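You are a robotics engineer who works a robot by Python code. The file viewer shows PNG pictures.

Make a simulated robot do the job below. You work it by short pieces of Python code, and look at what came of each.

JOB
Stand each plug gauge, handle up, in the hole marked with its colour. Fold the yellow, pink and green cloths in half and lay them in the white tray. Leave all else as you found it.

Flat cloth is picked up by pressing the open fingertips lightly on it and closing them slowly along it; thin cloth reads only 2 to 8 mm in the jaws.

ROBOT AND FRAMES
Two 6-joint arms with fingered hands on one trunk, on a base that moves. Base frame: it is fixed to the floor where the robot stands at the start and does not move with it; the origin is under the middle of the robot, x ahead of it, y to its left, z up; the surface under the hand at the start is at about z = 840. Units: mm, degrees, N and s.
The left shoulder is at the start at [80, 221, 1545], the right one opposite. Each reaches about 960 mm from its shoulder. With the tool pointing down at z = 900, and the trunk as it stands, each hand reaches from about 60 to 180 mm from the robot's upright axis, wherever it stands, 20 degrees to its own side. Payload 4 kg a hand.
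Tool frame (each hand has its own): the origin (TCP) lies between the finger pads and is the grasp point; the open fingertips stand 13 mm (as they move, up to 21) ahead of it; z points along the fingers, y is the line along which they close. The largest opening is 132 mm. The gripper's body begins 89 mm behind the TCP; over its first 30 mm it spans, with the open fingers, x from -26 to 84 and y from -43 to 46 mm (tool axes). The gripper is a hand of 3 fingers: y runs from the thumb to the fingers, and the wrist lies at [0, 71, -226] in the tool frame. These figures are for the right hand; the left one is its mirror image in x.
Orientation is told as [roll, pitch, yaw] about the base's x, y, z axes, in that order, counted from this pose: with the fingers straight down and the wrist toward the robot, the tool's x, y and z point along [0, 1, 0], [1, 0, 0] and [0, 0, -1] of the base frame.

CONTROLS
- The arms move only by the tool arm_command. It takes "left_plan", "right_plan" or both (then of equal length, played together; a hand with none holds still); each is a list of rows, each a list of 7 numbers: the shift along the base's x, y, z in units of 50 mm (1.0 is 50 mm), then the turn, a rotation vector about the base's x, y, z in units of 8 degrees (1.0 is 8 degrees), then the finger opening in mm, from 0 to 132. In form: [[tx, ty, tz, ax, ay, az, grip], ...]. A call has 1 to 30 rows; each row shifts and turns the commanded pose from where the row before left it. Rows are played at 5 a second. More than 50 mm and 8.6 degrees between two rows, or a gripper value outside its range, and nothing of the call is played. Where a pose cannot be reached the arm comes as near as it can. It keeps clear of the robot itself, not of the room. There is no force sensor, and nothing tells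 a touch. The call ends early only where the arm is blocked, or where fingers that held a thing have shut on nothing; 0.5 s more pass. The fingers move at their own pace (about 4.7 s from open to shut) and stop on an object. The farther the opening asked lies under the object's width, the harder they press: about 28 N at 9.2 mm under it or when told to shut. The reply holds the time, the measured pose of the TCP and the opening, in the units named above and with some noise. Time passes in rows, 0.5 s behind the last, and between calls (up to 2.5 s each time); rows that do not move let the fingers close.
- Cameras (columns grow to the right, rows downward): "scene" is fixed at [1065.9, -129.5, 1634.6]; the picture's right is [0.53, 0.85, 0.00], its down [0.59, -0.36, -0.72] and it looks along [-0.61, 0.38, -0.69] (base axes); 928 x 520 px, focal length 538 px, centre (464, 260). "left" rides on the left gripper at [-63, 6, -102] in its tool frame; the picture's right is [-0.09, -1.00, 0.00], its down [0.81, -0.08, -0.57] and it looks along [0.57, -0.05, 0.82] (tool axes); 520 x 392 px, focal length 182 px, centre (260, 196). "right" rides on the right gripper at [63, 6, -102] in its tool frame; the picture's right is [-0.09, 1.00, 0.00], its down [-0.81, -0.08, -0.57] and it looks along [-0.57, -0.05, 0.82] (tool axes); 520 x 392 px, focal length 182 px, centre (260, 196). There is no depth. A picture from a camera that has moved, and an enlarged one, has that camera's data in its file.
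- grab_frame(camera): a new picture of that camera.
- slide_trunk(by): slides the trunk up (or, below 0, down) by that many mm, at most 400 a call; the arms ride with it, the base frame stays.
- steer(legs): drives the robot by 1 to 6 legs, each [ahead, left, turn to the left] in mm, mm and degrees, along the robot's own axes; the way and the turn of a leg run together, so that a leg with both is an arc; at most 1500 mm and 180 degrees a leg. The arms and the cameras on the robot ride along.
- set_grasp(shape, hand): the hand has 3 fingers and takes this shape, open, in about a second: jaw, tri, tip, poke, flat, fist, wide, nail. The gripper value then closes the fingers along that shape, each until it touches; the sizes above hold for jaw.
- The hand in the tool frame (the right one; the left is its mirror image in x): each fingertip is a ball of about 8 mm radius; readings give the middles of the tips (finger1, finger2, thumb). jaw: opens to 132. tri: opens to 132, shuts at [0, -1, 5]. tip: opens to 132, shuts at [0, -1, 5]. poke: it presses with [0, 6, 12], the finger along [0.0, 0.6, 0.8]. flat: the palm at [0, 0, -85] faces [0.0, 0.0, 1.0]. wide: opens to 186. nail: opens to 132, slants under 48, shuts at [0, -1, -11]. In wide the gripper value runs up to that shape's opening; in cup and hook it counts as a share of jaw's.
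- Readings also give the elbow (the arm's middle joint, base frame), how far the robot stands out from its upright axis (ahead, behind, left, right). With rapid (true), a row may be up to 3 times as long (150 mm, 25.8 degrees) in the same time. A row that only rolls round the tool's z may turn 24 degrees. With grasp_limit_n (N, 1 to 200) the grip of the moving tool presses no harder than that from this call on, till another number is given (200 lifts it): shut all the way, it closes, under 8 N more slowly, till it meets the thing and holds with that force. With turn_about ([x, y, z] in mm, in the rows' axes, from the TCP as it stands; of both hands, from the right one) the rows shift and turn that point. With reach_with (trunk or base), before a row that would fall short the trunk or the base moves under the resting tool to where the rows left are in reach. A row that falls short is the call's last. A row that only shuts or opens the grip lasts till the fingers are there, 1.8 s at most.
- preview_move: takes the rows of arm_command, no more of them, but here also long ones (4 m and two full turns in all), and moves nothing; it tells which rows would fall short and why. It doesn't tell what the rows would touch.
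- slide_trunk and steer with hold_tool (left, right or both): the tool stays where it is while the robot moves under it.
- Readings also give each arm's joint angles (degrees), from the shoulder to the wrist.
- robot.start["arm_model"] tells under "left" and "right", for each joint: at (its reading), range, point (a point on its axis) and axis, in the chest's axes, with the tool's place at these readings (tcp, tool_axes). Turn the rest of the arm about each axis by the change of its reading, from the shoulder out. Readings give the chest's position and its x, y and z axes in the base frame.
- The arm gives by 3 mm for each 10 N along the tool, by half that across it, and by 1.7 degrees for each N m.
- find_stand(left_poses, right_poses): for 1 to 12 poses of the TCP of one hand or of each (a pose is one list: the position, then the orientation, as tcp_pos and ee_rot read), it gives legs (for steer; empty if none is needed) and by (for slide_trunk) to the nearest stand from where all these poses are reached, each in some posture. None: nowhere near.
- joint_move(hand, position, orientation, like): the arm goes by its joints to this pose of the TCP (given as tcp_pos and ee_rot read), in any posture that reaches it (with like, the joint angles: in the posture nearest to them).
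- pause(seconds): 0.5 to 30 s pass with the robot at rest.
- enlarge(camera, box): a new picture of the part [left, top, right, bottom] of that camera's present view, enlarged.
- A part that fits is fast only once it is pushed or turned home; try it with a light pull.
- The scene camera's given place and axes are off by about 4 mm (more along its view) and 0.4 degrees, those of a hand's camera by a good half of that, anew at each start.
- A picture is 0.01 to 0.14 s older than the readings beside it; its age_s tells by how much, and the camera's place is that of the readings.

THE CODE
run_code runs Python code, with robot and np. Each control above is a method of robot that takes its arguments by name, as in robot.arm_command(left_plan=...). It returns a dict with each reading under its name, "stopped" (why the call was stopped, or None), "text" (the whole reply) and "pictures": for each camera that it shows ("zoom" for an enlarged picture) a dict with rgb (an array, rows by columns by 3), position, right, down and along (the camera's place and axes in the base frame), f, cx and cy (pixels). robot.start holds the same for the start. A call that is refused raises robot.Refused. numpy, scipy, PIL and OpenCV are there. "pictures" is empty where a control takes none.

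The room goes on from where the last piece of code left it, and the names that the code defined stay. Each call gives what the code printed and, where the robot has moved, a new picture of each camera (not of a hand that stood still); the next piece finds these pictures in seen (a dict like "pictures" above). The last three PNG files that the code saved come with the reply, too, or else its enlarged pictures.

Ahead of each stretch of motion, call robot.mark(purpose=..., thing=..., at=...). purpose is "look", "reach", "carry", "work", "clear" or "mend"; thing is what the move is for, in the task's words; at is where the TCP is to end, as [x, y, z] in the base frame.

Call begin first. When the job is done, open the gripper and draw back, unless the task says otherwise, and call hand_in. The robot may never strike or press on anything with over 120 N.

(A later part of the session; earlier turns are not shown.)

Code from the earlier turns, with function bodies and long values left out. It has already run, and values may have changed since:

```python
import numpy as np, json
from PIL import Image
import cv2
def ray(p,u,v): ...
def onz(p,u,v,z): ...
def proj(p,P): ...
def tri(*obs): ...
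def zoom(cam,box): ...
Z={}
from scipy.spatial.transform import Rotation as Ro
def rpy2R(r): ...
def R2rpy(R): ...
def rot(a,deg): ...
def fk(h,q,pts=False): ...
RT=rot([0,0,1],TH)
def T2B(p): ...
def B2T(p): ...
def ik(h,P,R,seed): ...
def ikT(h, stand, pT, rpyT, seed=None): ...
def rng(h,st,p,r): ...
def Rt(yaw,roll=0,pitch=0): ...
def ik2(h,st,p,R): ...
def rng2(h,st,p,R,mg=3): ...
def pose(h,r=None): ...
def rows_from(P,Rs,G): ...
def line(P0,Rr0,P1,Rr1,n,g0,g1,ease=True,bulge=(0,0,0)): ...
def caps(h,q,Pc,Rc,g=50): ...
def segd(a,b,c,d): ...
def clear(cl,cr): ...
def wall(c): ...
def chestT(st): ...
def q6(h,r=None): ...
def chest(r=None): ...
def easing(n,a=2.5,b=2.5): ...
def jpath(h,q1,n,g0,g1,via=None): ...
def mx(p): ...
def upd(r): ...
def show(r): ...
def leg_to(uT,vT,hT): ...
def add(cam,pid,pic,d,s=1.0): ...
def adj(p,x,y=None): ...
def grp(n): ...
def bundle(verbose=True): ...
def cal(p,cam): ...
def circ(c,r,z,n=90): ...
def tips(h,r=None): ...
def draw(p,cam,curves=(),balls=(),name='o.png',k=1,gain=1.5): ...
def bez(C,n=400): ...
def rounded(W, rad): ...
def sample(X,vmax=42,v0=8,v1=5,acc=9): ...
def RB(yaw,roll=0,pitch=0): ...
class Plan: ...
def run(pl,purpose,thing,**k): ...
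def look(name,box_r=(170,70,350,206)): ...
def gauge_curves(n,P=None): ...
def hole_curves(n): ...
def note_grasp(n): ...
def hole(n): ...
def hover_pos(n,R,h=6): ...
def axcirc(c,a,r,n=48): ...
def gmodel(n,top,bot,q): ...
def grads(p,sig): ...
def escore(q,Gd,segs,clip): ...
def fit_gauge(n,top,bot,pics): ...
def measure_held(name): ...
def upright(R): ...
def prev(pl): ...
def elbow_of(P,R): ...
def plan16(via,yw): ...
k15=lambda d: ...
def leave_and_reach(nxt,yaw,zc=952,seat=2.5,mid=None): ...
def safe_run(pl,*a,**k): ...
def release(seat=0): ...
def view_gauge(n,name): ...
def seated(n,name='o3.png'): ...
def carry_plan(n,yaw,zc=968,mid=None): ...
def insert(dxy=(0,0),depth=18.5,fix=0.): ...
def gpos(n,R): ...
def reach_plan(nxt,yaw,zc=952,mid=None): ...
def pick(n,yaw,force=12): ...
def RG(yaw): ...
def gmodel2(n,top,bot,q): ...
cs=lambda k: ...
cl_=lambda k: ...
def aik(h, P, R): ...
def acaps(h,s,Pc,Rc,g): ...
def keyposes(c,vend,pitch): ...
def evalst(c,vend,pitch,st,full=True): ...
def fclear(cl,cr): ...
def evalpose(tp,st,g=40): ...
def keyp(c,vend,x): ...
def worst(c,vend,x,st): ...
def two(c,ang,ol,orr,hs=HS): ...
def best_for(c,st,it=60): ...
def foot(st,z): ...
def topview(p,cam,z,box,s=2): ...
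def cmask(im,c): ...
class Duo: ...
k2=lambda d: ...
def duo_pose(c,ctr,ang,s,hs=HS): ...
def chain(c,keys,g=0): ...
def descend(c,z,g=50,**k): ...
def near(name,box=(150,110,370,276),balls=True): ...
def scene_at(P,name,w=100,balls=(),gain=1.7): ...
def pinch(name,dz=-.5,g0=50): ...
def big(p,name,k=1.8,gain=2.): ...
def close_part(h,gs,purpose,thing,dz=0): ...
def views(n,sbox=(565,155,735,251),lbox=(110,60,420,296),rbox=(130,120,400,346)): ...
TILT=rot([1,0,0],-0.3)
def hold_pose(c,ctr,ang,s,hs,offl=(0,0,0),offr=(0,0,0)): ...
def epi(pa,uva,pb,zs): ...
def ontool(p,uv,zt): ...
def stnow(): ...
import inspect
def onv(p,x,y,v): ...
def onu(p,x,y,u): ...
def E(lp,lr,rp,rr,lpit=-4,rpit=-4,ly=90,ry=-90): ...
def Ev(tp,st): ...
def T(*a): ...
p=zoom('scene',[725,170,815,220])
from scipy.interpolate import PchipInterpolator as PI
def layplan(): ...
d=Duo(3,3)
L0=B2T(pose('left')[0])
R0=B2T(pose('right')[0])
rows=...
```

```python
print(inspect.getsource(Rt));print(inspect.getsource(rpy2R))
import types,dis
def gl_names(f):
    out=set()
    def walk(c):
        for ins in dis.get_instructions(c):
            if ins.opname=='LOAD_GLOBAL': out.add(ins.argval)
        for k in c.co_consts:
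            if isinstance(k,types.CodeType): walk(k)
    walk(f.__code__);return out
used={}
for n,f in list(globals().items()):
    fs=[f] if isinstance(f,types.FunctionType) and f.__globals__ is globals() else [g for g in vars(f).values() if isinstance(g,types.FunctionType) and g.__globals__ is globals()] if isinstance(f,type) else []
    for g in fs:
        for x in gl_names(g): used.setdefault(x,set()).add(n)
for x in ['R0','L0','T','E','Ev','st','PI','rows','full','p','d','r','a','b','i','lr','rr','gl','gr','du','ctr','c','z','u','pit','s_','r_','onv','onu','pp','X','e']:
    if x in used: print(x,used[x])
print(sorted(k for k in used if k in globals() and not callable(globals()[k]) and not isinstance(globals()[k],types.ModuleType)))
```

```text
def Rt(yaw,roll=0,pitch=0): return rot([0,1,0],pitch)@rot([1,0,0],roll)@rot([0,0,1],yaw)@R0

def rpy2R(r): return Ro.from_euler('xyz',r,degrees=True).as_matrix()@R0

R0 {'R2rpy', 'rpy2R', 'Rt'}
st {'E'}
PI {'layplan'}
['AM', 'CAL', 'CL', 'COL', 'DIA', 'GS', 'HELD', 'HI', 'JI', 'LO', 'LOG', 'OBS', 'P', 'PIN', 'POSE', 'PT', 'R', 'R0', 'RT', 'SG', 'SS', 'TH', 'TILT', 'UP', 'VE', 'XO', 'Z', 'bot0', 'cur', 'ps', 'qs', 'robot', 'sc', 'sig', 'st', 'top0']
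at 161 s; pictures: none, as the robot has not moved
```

```python
R0=np.array([[0,1,0],[1,0,0],[0,0,-1.]]).T
for h,Rr in (('left',RB(90,50,-4)),('right',RB(-90,27,-7))):
    print(h,np.degrees(Ro.from_matrix(pose(h)[1]@Rr.T).magnitude()).round(2),B2T(pose(h)[0]).round(1))
def release_y():
    d=Duo(3,3)
    La=B2T(pose('left')[0]);Ra=B2T(pose('right')[0])
    for i,(a,lr,gl,b,rr,gr) in enumerate(rows):
        du=-[0,0,0,0,0,0,0,0,1,4,9,15,19][i]
        d.add('left',T2B(La+[du,*a]),RB(90,lr,-4),gl);d.add('right',T2B(Ra+[du,*b]),RB(-90,rr,-7),gr)
    return d
d=release_y();ck=d.check();print(ck)
assert max(s[1] for s in ck['steps'])<6
r=d.run('clear','yellow cloth')
views('d3',(640,160,910,311),(0,0,520,392),(0,0,520,392))
```

```text
left 0.42 [879.1 672.1 882.9]
right 0.24 [1057.3  630.1  873.1]
{'n': 13, 'steps': [array([23.6,  4. ]), array([20.8,  1. ])], 'rq4': (15, 1), 'arms': (25, 9)}
clear yellow cloth t 165.4 stop None chest [286.4, 447.4, 1514.9]
  left T [860.  567.6 972.4] err [-0.1 -0.6  0.5] [-0.2  0.2  0.2] w 48.8 [[-12.2, 31.7, 5.4], [12.2, 32.6, 4.9], [-0.9, -34.2, 5.3]]
  right T [1038.2  559.6  969.6] err [-0.1 -0.5 -0.5] [-0.  -0.1  0.3] w 49.0 [[12.3, 33.9, 5.1], [-12.2, 33.4, 6.1], [0.4, -33.6, 4.1]]
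at 165 s; pictures: scene, right, left, o1.png, o2.png, o3.png
```

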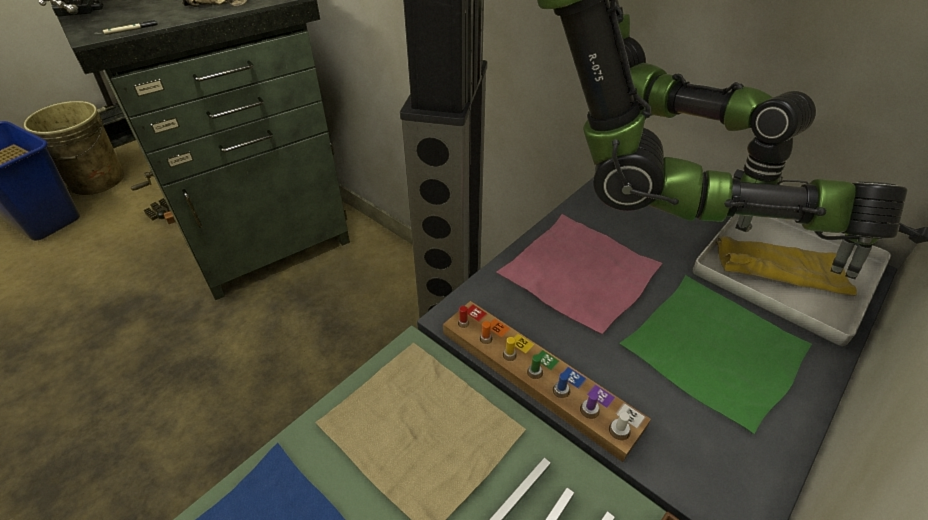

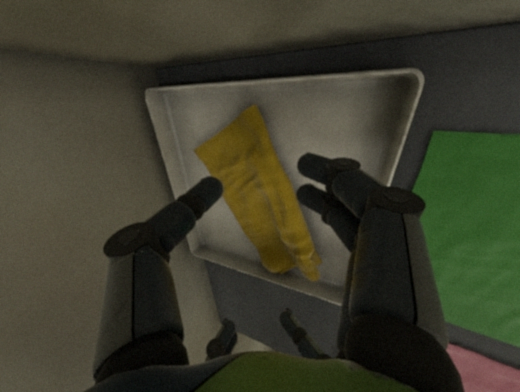

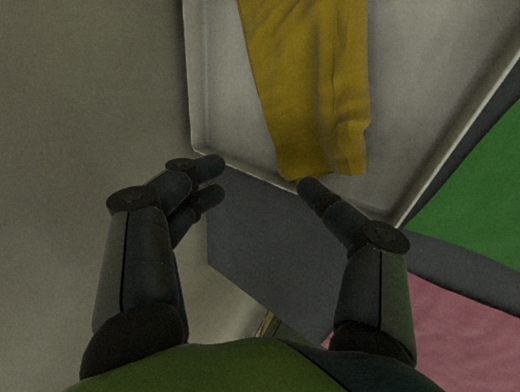

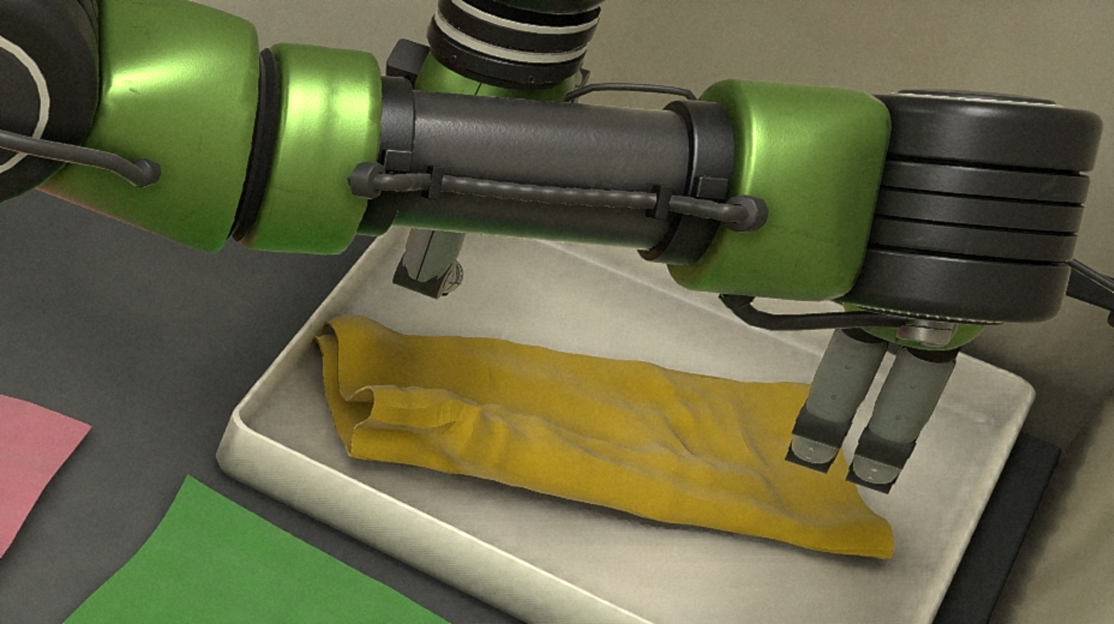

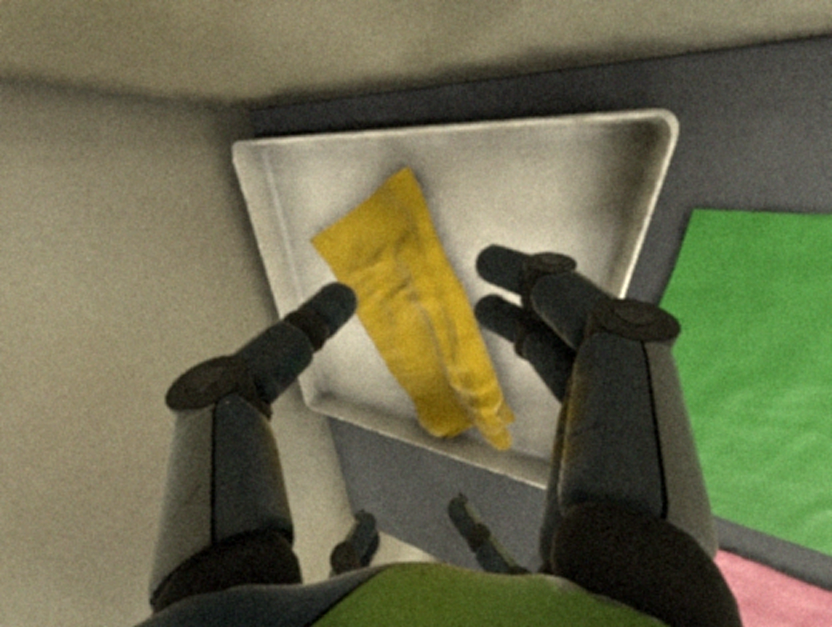

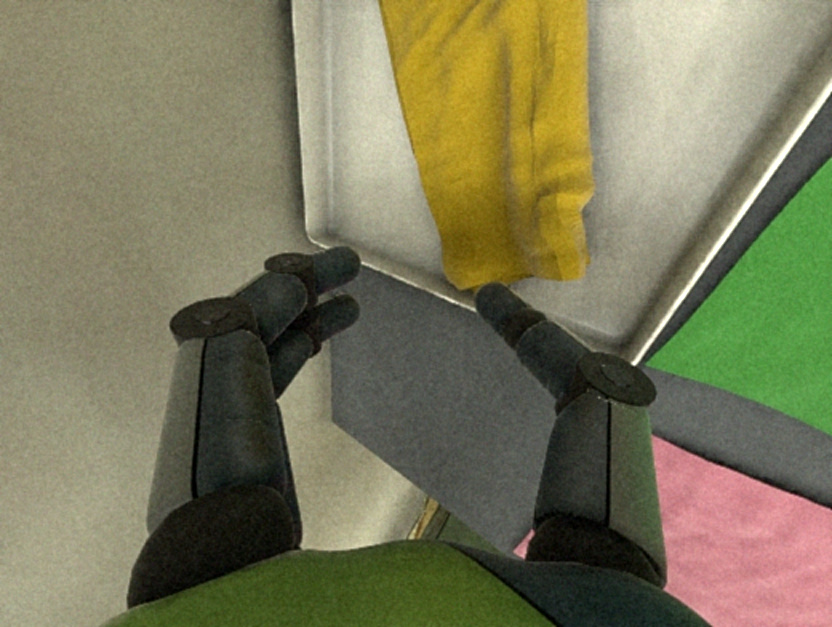

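```python
Z['d3z']=zoom('scene',[700,215,800,271]);big(Z['d3z'],'o1.png',k=1.3,gain=2.0)
Z['d3lz']=zoom('left',[255,90,395,196]);big(Z['d3lz'],'o2.png',k=1.8,gain=2.)
ims=[]
for k,cam in (('d3s','scene'),('d3r','right'),('d3l','left')):
    im,U,V=topview(Z[k],cam,850,(780,1130,440,780),1.3);im=np.clip(im*2.,0,255).astype(np.uint8).copy()
    for u in range(800,1130,50):
        y=int((1130-u)*1.3);cv2.line(im,(0,y),(10,y),(255,0,0),1);cv2.putText(im,str(u),(12,y+4),0,.35,(255,0,0),1)
    for v in range(450,780,50):
        x=int((780-v)*1.3);cv2.line(im,(x,0),(x,10),(255,0,0),1);cv2.putText(im,str(v),(x-10,22),0,.35,(255,0,0),1)
    ims.append(im)
Image.fromarray(np.hstack(ims)).save('o3.png')
```

```text
at 165 s; pictures: o1.png, o2.png, o3.png
```

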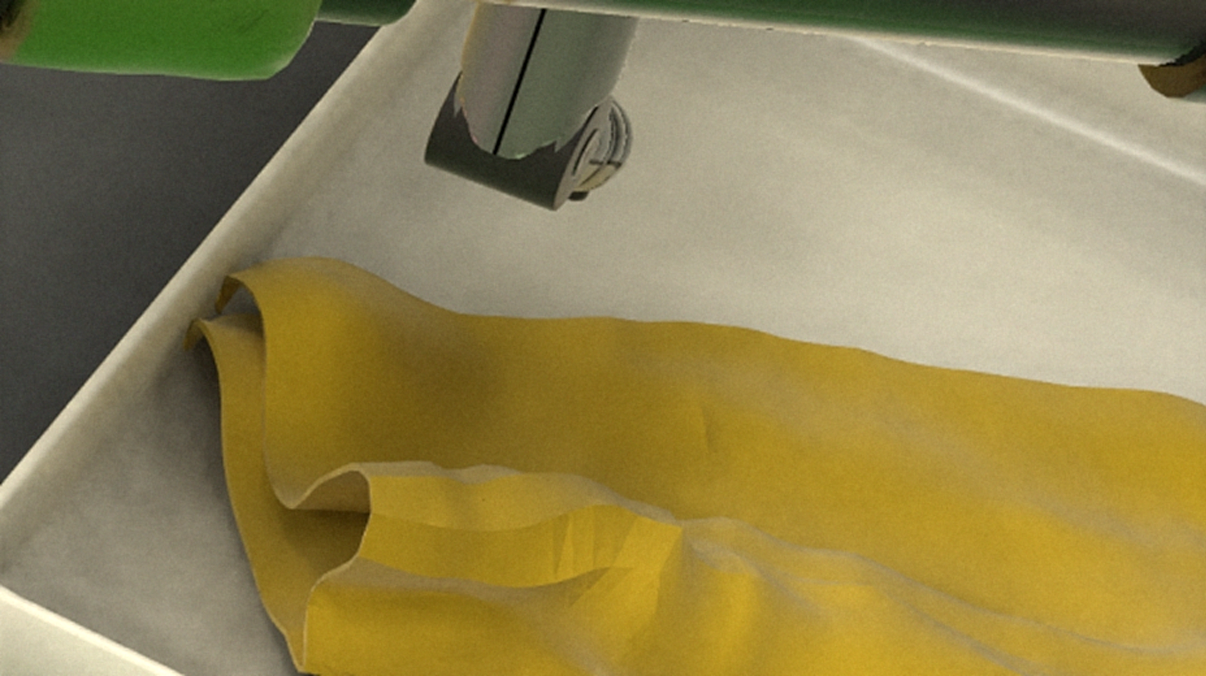

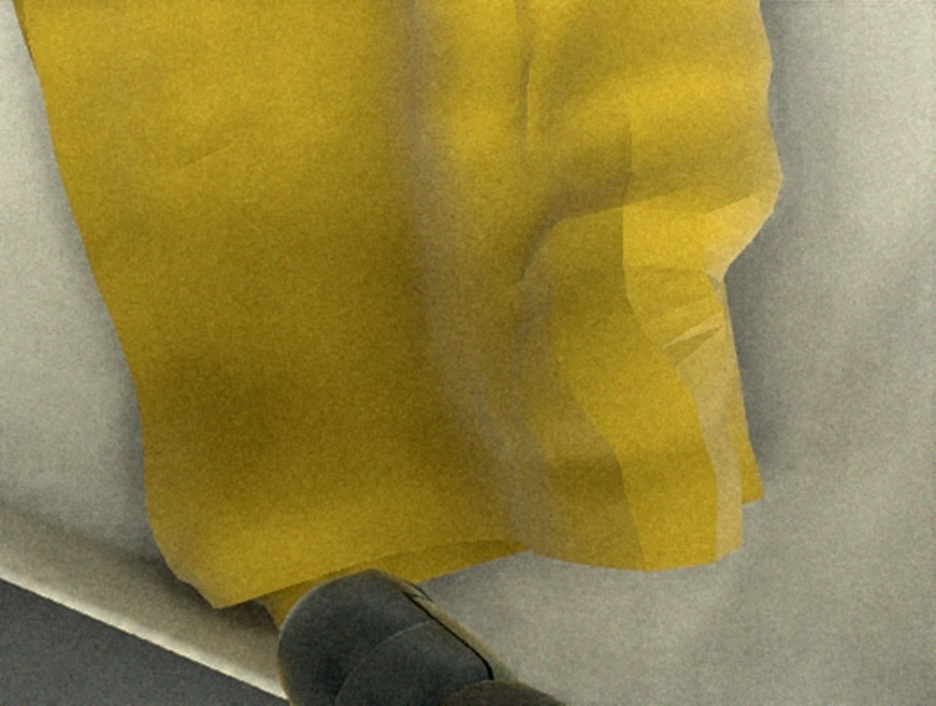

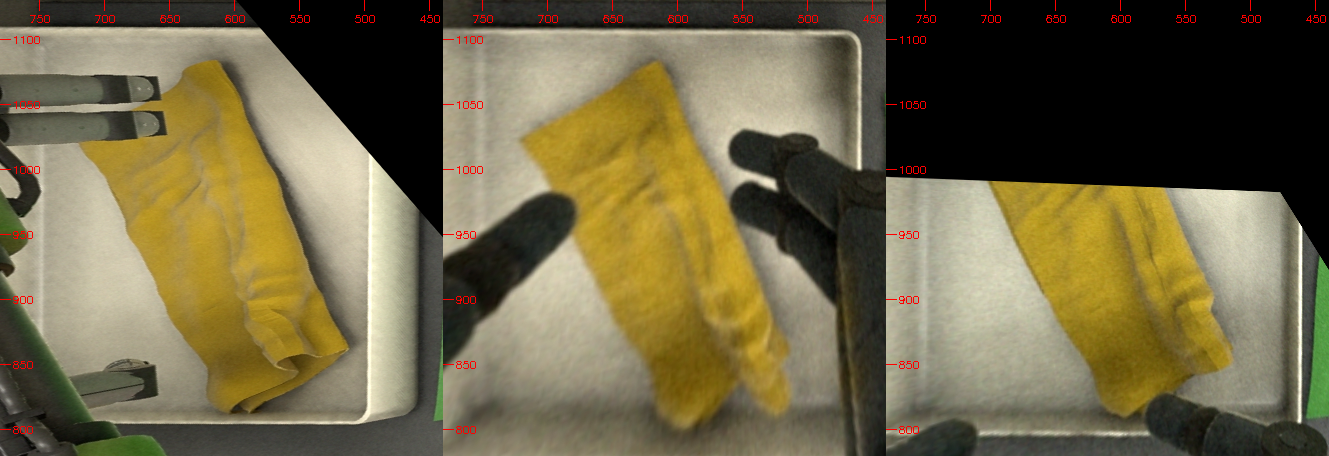

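```python
Z['d3rz']=zoom('right',[175,90,335,210]);big(Z['d3rz'],'o1.png',k=1.8,gain=2.)
Z['d3z2']=zoom('scene',[705,230,865,320]);big(Z['d3z2'],'o2.png',k=1.3,gain=2.0)
s_=cal(Z['d3z'],'scene');l_=cal(Z['d3lz'],'left')
for nm,a,b in [('kink',(300,672),(763,497)),('ridge2',(360,467),(645,570)),('valley',(293,507),(530,550)),('topcorner',(225,278),(218,607)),('ridge1',(315,590),(742,545)),('ridge2b',(368,478),(715,562))]:
    X,e=tri((s_,a[0]/1.3,a[1]/1.3),(l_,b[0]/1.8,b[1]/1.8));print(nm,B2T(X).round(1),e)
```

```text
kink [862.1 513.  848.9] [array([-0.6, -0.5]), array([ 0.3, -0.5])]
ridge2 [856.7 523.2 885.6] [array([2.6, 2.5]), array([-1.7,  2.7])]
valley [845.8 541.6 858. ] [array([-2.3, -2.3]), array([ 1.3, -2.1])]
topcorner [813.  593.8 856.8] [array([0. , 0.1]), array([-0.,  0.])]
ridge1 [859.  513.  866.3] [array([0.1, 0.1]), array([-0.1,  0.1])]
ridge2b [860.7 515.7 889.6] [array([7.4, 6.6]), array([-4.8,  7.7])]
at 165 s; pictures: o1.png, o2.png
```

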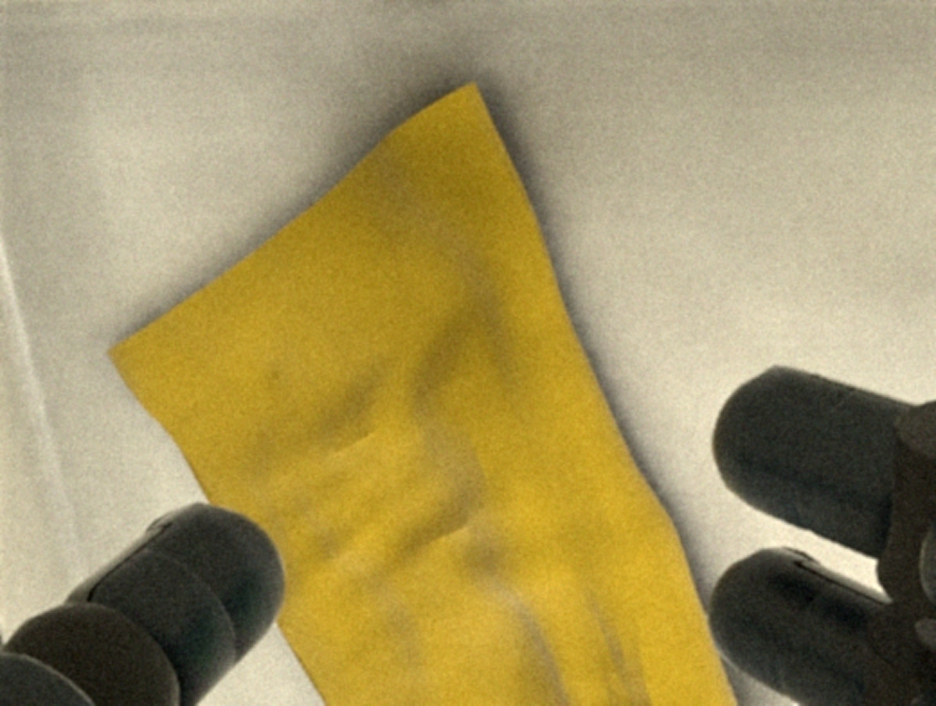

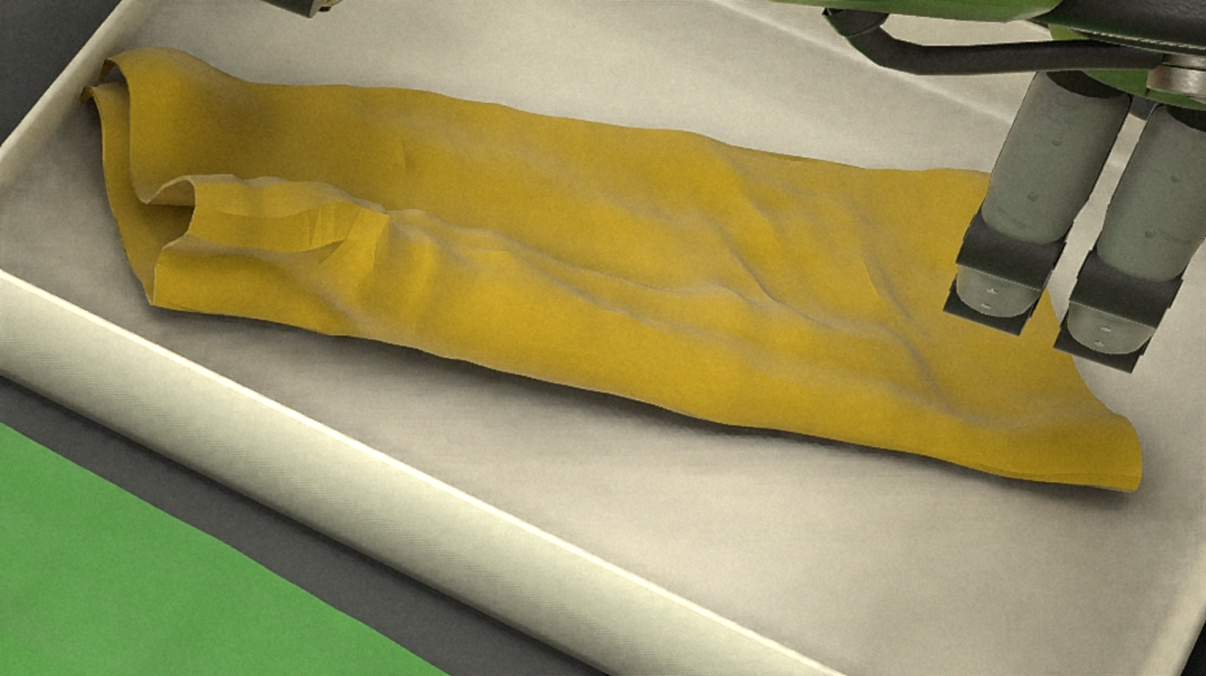

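```python
s_=cal(Z['d3z2'],'scene');r_=cal(Z['d3rz'],'right')
for nm,a,b in [('foldfar',(1139,486),(475,83)),('looptop',(1125,416),(392,130))]:
    X,e=tri((s_,a[0]/1.3,a[1]/1.3),(r_,b[0]/1.8,b[1]/1.8));print(nm,B2T(X).round(1),e)
print('far free corner',B2T(onz(r_,108/1.8,352/1.8,848)).round(1))
for px in [(155,305),(330,335),(470,362),(640,400),(820,437),(1000,473),(1130,491)]: print(B2T(onz(s_,px[0]/1.3,px[1]/1.3,850)).round(1),end=' ')
print()
for px in [(250,80),(400,87),(600,122),(690,131),(870,168),(985,171)]: print(B2T(onz(s_,px[0]/1.3,px[1]/1.3,849)).round(1),end=' ')
print()
st=stnow()
def EE(lp,lR,rp,rR,g=40):
    m=evalpose({'left':(np.array(lp,float),RT.T@lR),'right':(np.array(rp,float),RT.T@rR)},st,g)
    return {k:round(float(v)) for k,v in m.items() if v<60}
for lp,lR in [((860,568,972),RB(90,34,-4)),((852,572,930),RB(90,10,-4)),((852,572,900),RB(90,0,0)),((852,572,866),RB(90,0,-8)),((852,505,866),RB(90,0,-8)),((852,505,866),RB(90,15,-8))]:
    print(lp,EE(lp,lR,(1034,635,861),RB(-65.3)@TILT),EE(lp,lR,(1045,546,861),RB(-90)@TILT))
```

```text
foldfar [1084.   612.   852.6] [array([0.5, 0.3]), array([-0.1,  0.6])]
looptop [1075.   628.5  858.6] [array([3.8, 2.9]), array([-0.8,  4.3])]
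far free corner [1023.   723.6  848. ]
[863.1 512.4 850. ] [903.6 532.3 850. ] [936.  546.8 850. ] [975.3 562.2 850. ] [1015.8  579.3  850. ] [1055.5  596.6  850. ] [1082.9  612.   850. ] 
[846.7 623.3 849. ] [880.8 648.9 849. ] [929.7 671.3 849. ] [950.5 684.3 849. ] [994.1 701.5 849. ] [1019.1  721.5  849. ] 
(860, 568, 972) {'rreach': -60} {'lj6': 55, 'rq4': 43, 'arms': 26}
(852, 572, 930) {'rreach': -60} {'rq4': 43}
(852, 572, 900) {'rreach': -60} {'rq4': 43}
(852, 572, 866) {'rreach': -60} {'rq4': 43}
(852, 505, 866) {'rreach': -60} {'rq4': 43}
(852, 505, 866) {'rreach': -60} {'rq4': 43, 'arms': 43}
at 165 s; pictures: none, as the robot has not moved
```

```python
for yaw in (-90,-100,-110,-120):
  for P0 in [(1035,622,861),(1020,615,861)]:
    print(yaw,P0,EE((852,572,930),RB(90,10,-4),P0,RB(yaw)@TILT),EE((852,572,930),RB(90,10,-4),(P0[0]+5,540,861),RB(yaw-24)@TILT),EE((852,505,866),RB(90,5,-6),(P0[0]+5,540,861),RB(yaw-24)@TILT))
```

```text
-90 (1035, 622, 861) {'rreach': -32} {'arms': 52} {'arms': 57}
-90 (1020, 615, 861) {'rq4': 21, 'arms': 34} {'arms': 41} {'arms': 48}
-100 (1035, 622, 861) {'rq4': 9, 'arms': 36} {'arms': 41} {'arms': 49}
-100 (1020, 615, 861) {'rq4': 32, 'arms': 22} {'arms': 30} {'arms': 41}
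-110 (1035, 622, 861) {'rq4': 20, 'arms': 25} {'rj7': 19, 'arms': 29} {'rj7': 19, 'arms': 39}
-110 (1020, 615, 861) {'rq4': 39, 'arms': 11} {'rj7': 14, 'arms': 19} {'rj7': 14, 'arms': 31}
-120 (1035, 622, 861) {'rq4': 27, 'arms': 15} {'rj7': -16, 'arms': 18} {'rj7': -16, 'arms': 29}
-120 (1020, 615, 861) {'rq4': 44, 'arms': 1} {'rj7': -11, 'arms': 8} {'rj7': -11, 'arms': 21}
at 165 s; pictures: none, as the robot has not moved
```

```python
d=Duo(50,50)
d.go({'right':[T(1026,612,915),T(1024,617,868)],'left':[T(850,585,925)]},{'right':RB(-96)@TILT,'left':RB(90,8,-5)},g=20,rad=30,rs=(0,.75),gs=(0,.9),vmax=20,v0=6,v1=4,acc=5)
for z in (865,863,862):
    d.add('right',T(1024,617,z),RB(-96)@TILT,20);d.add('left',d.pl['left'].P[-1],d.pl['left'].R[-1],20)
print(d.check());r=d.run('mend','yellow cloth')
views('d4',(690,215,900,333),(100,40,420,281),(130,120,400,323))
```

```text
{'n': 13, 'steps': [array([7.4, 5. ]), array([17.5,  4.7])], 'rq4': (24, 13), 'arms': (38, 0)}
mend yellow cloth t 168.7 stop None chest [286.2, 448.5, 1514.9]
  left T [850.2 586.3 924.4] err [ 0.2  1.3 -0.6] [ 0.  -0.   0.3] w 21.4 [[-11.8, 18.2, 5.2], [12.1, 18.4, 4.8], [-0.3, -18.7, 4.1]]
  right T [1023.9  617.5  862.7] err [-0.1  0.5  0.7] [0.3 0.2 0.2] w 19.6 [[12.3, 17.5, 5.0], [-12.5, 17.8, 4.8], [0.4, -18.6, 4.8]]
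at 169 s; pictures: scene, right, left, o1.png, o2.png, o3.png
```

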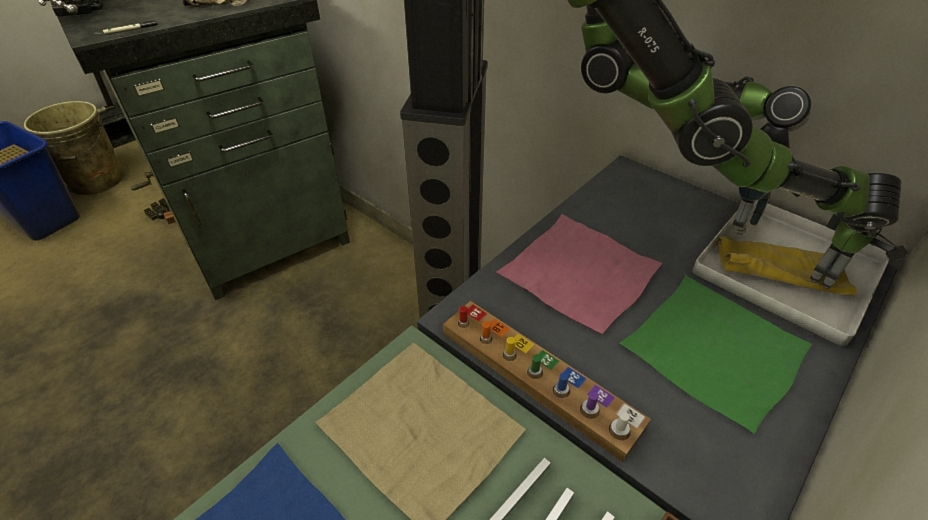

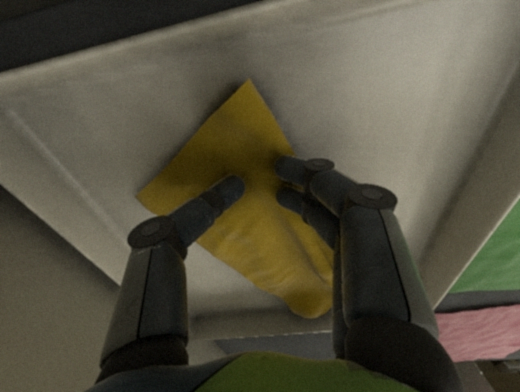

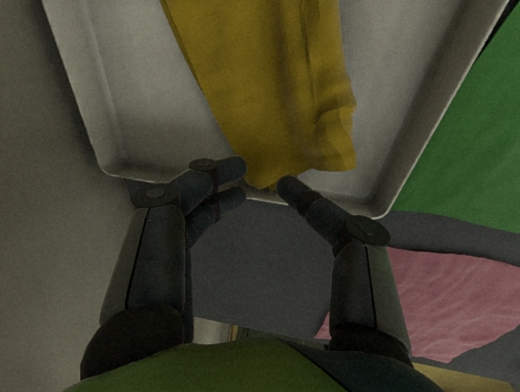

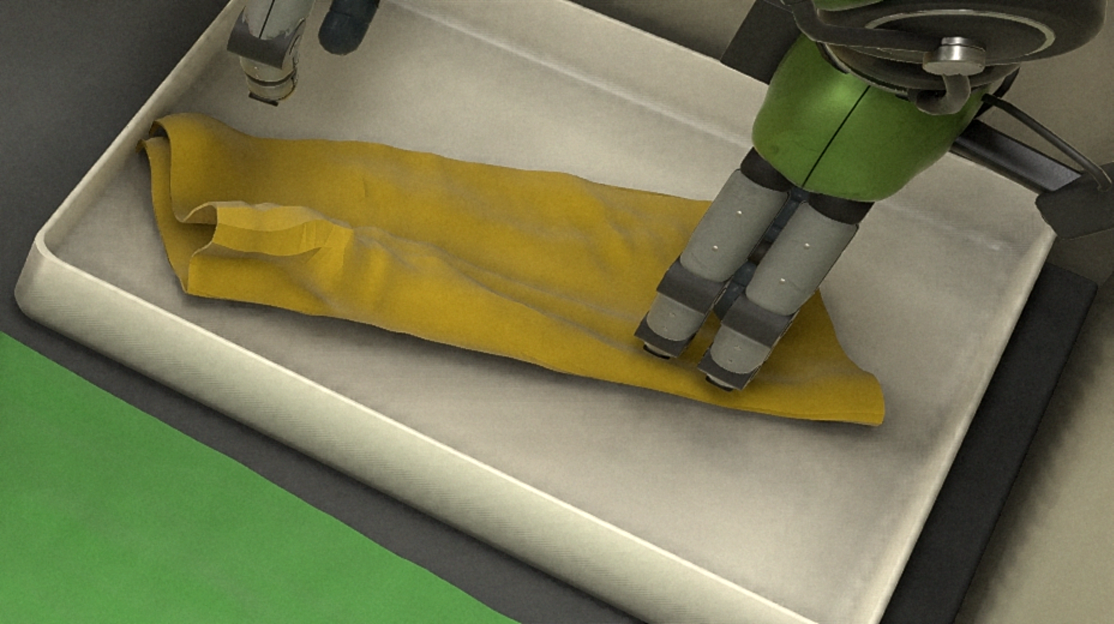

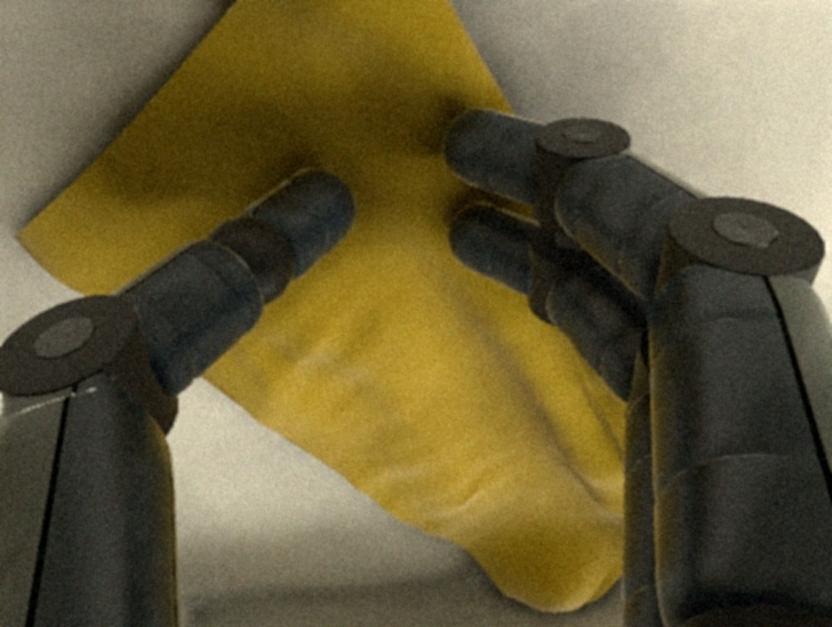

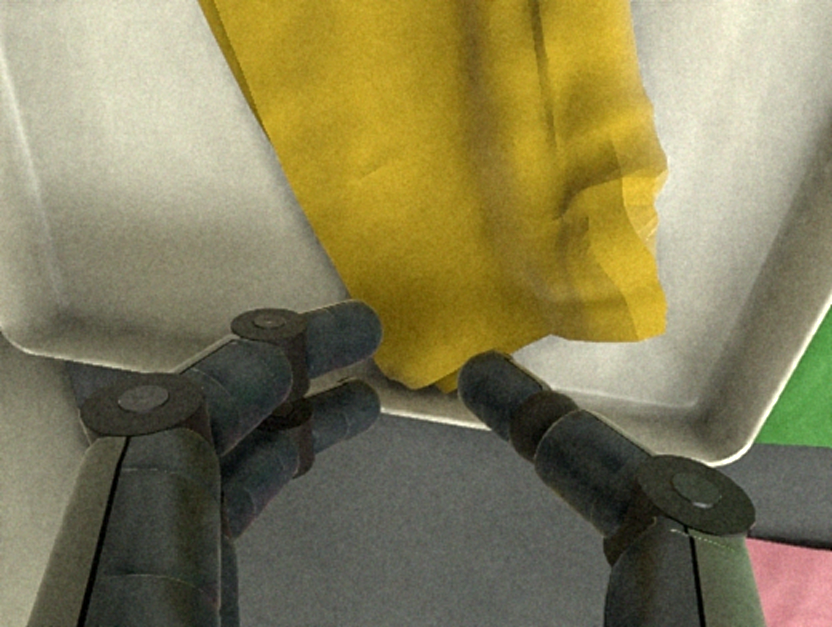

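```python
def avgpose(n=12):
    rs=[robot.grab_frame(camera='right') for _ in range(n)]
    if 'right_tcp_pos' not in rs[0]: return list(rs[0])
    return {h:(np.mean([B2T(np.array(x[h+'_tcp_pos'])) for x in rs],0).round(2),np.std([x[h+'_tcp_pos'][2] for x in rs]).round(2),np.mean([x[h+'_fingertips'] for x in rs],0).round(1).tolist()) for h in('left','right')},rs[-1]['time_s']
print(avgpose())
p4=zoom('right',[120,60,280,220]);big(p4,'o1.png',k=1.8,gain=2.);print(p4['rgb'].shape)
X,e=tri((cal(Z['d3rz'],'right'),108/1.8,352/1.8),(cal(Z['d4r'],'right'),17/1.6,236/1.6));print(B2T(X).round(1),e)
```

```text
['stopped', 'text', 'taken', 'pictures']
(392, 520, 3)
[1020.4  729.2  838.5] [array([ 5.2, -0.3]), array([-6. ,  2.5])]
at 169 s; pictures: o1.png
```

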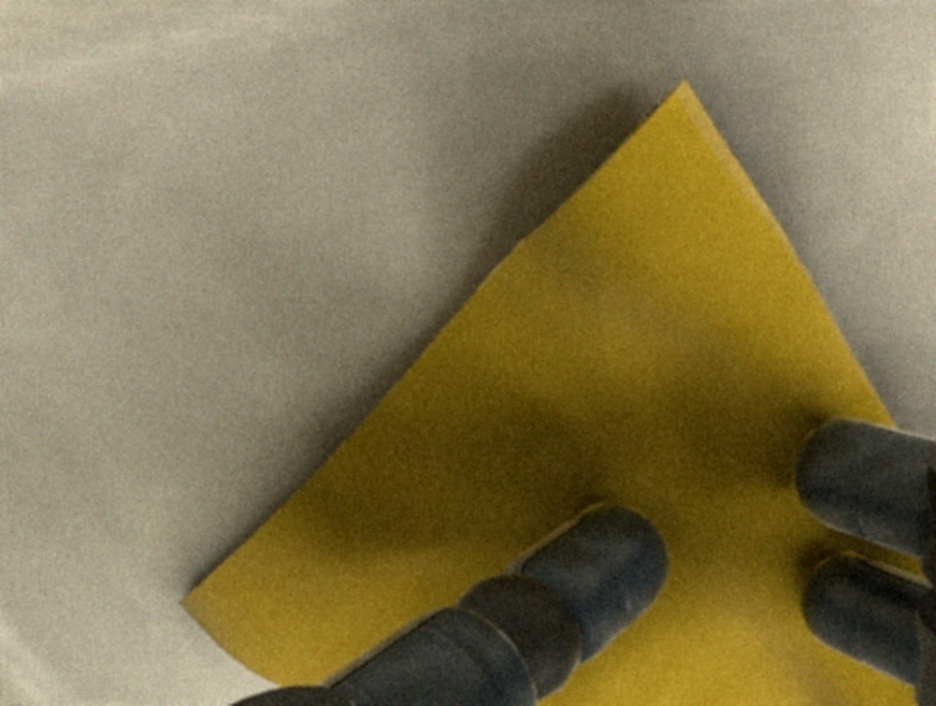

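```python
def camz(cam,n=16):
    ps_=[robot.grab_frame(camera=cam)['pictures'][cam] for _ in range(n)]
    sx=1 if cam=='right' else -1;R_=pose(cam)[1]
    z=np.array([p['position'] for p in ps_])-R_@np.array([63*sx,6,-102]);return B2T(z.mean(0)).round(2),z[:,2].std().round(2)
print(camz('right'))
SQ0=np.array([1024,617.]);SQ1=np.array([1030.7,536.7])
def sq(t): return np.r_[SQ0+(SQ1-SQ0)*t+np.array([4,0])*np.sin(np.pi*t)],-96-26*t
d=Duo(20,20);z0=B2T(d.pl['right'].P[0])[2]
for t,dz in [(0,-1),(.04,-1.2),(.12,-1.2),(.22,-1.2),(.3,-1.2)]:
    xy,yw=sq(t);d.add('right',T(*xy,z0+dz),RB(yw)@TILT,20);d.add('left',d.pl['left'].P[-1],d.pl['left'].R[-1],20)
print(d.check());r=d.run('mend','yellow cloth');print(camz('right'))
views('d5',(690,215,900,333),(100,40,420,281),(100,40,400,266))
```

```text
(array([1023.9,  618.1,  862.6]), np.float64(0.0))
{'n': 5, 'steps': [array([0., 0.]), array([8.2, 2.6])], 'rq4': (24, 1), 'arms': (39, 2)}
mend yellow cloth t 170.2 stop None chest [286.2, 448.2, 1514.9]
  left T [850.1 586.2 924.4] err [-0.  -0.1  0. ] [0.1 0.  0. ] w 21.4 [[-11.8, 18.2, 5.2], [12.1, 18.4, 4.8], [-0.3, -18.7, 4.1]]
  right T [1028.9  592.7  861.6] err [-0.3 -0.2  0.1] [-0.2 -0.1  0. ] w 19.6 [[12.3, 17.5, 5.0], [-12.5, 17.8, 4.8], [0.4, -18.6, 4.8]]
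(array([1029. ,  593. ,  861.3]), np.float64(0.0))
at 170 s; pictures: scene, right, o1.png, o2.png, o3.png
```

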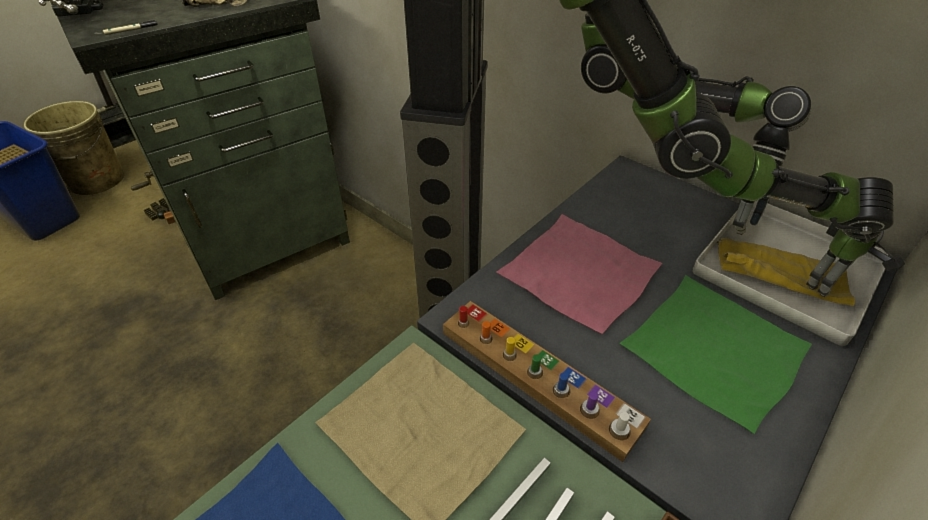

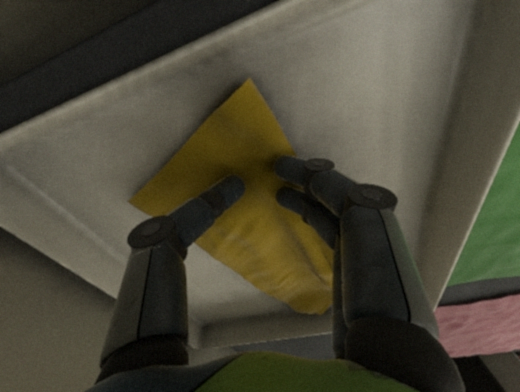

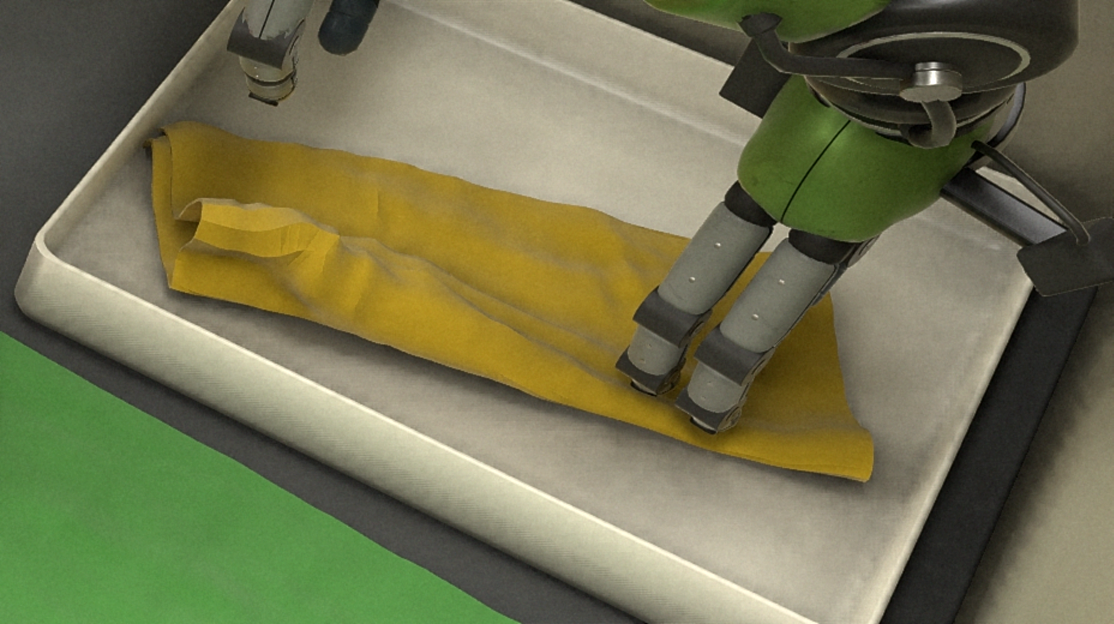

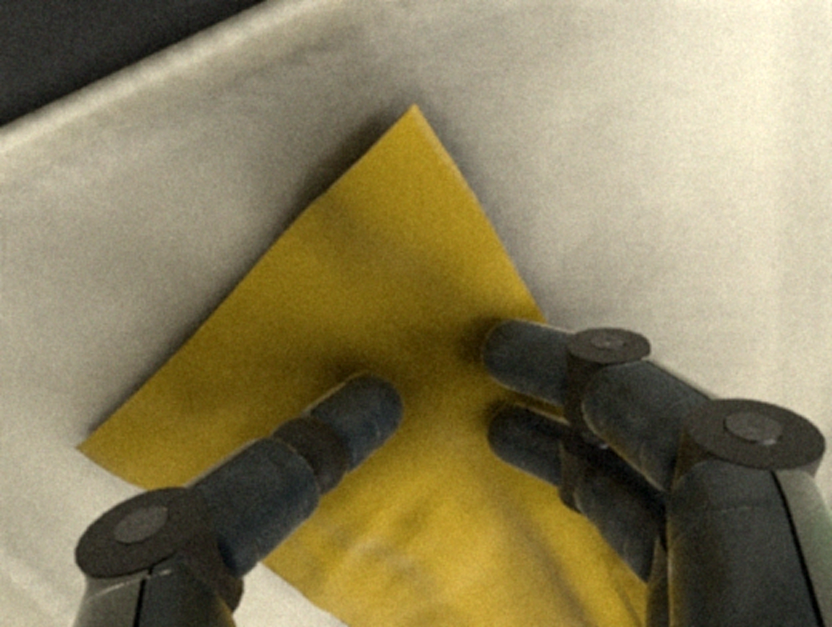

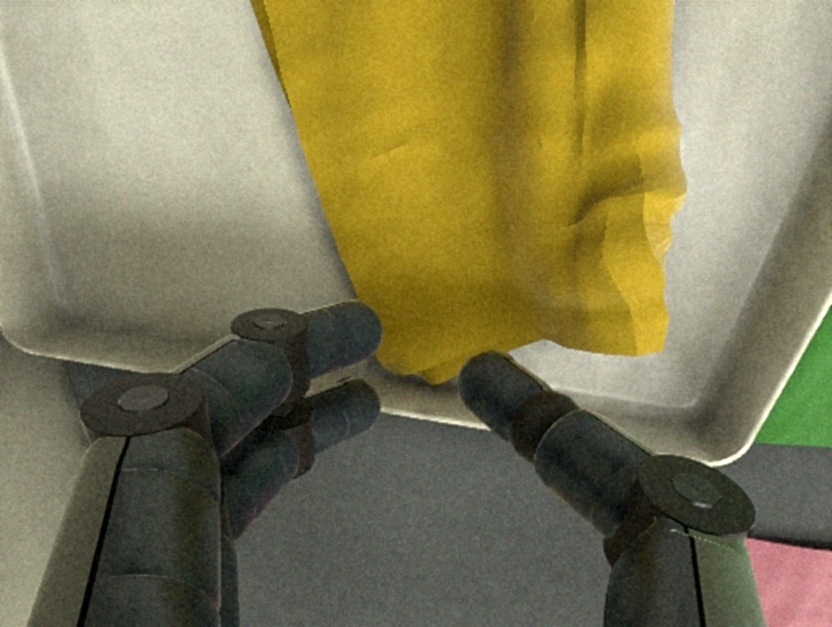

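```python
d=Duo(20,20);z0=B2T(d.pl['right'].P[0])[2]
for t in (.35,.45,.58,.72,.85,.95,1.):
    xy,yw=sq(t);d.add('right',T(*xy,z0-.4),RB(yw)@TILT,20);d.add('left',d.pl['left'].P[-1],d.pl['left'].R[-1],20)
print(d.check());r=d.run('mend','yellow cloth')
views('d6',(685,215,895,333),(130,40,450,281),(100,40,400,266))
```

```text
{'n': 7, 'steps': [array([0., 0.]), array([11.2,  3.6])], 'rq4': (43, 0), 'arms': (42, 0)}
mend yellow cloth t 172.1 stop None chest [286.1, 447.9, 1514.9]
  left T [850.2 586.1 924.4] err [ 0.1 -0.   0. ] [0. 0. 0.] w 21.4 [[-11.8, 18.2, 5.2], [12.1, 18.4, 4.8], [-0.3, -18.7, 4.1]]
  right T [1030.9  536.4  861.3] err [ 0.2 -0.3  0.1] [ 0.1  0.2 -0.1] w 19.6 [[12.3, 17.5, 5.0], [-12.5, 17.8, 4.8], [0.4, -18.6, 4.8]]
at 172 s; pictures: scene, right, o1.png, o2.png, o3.png
```

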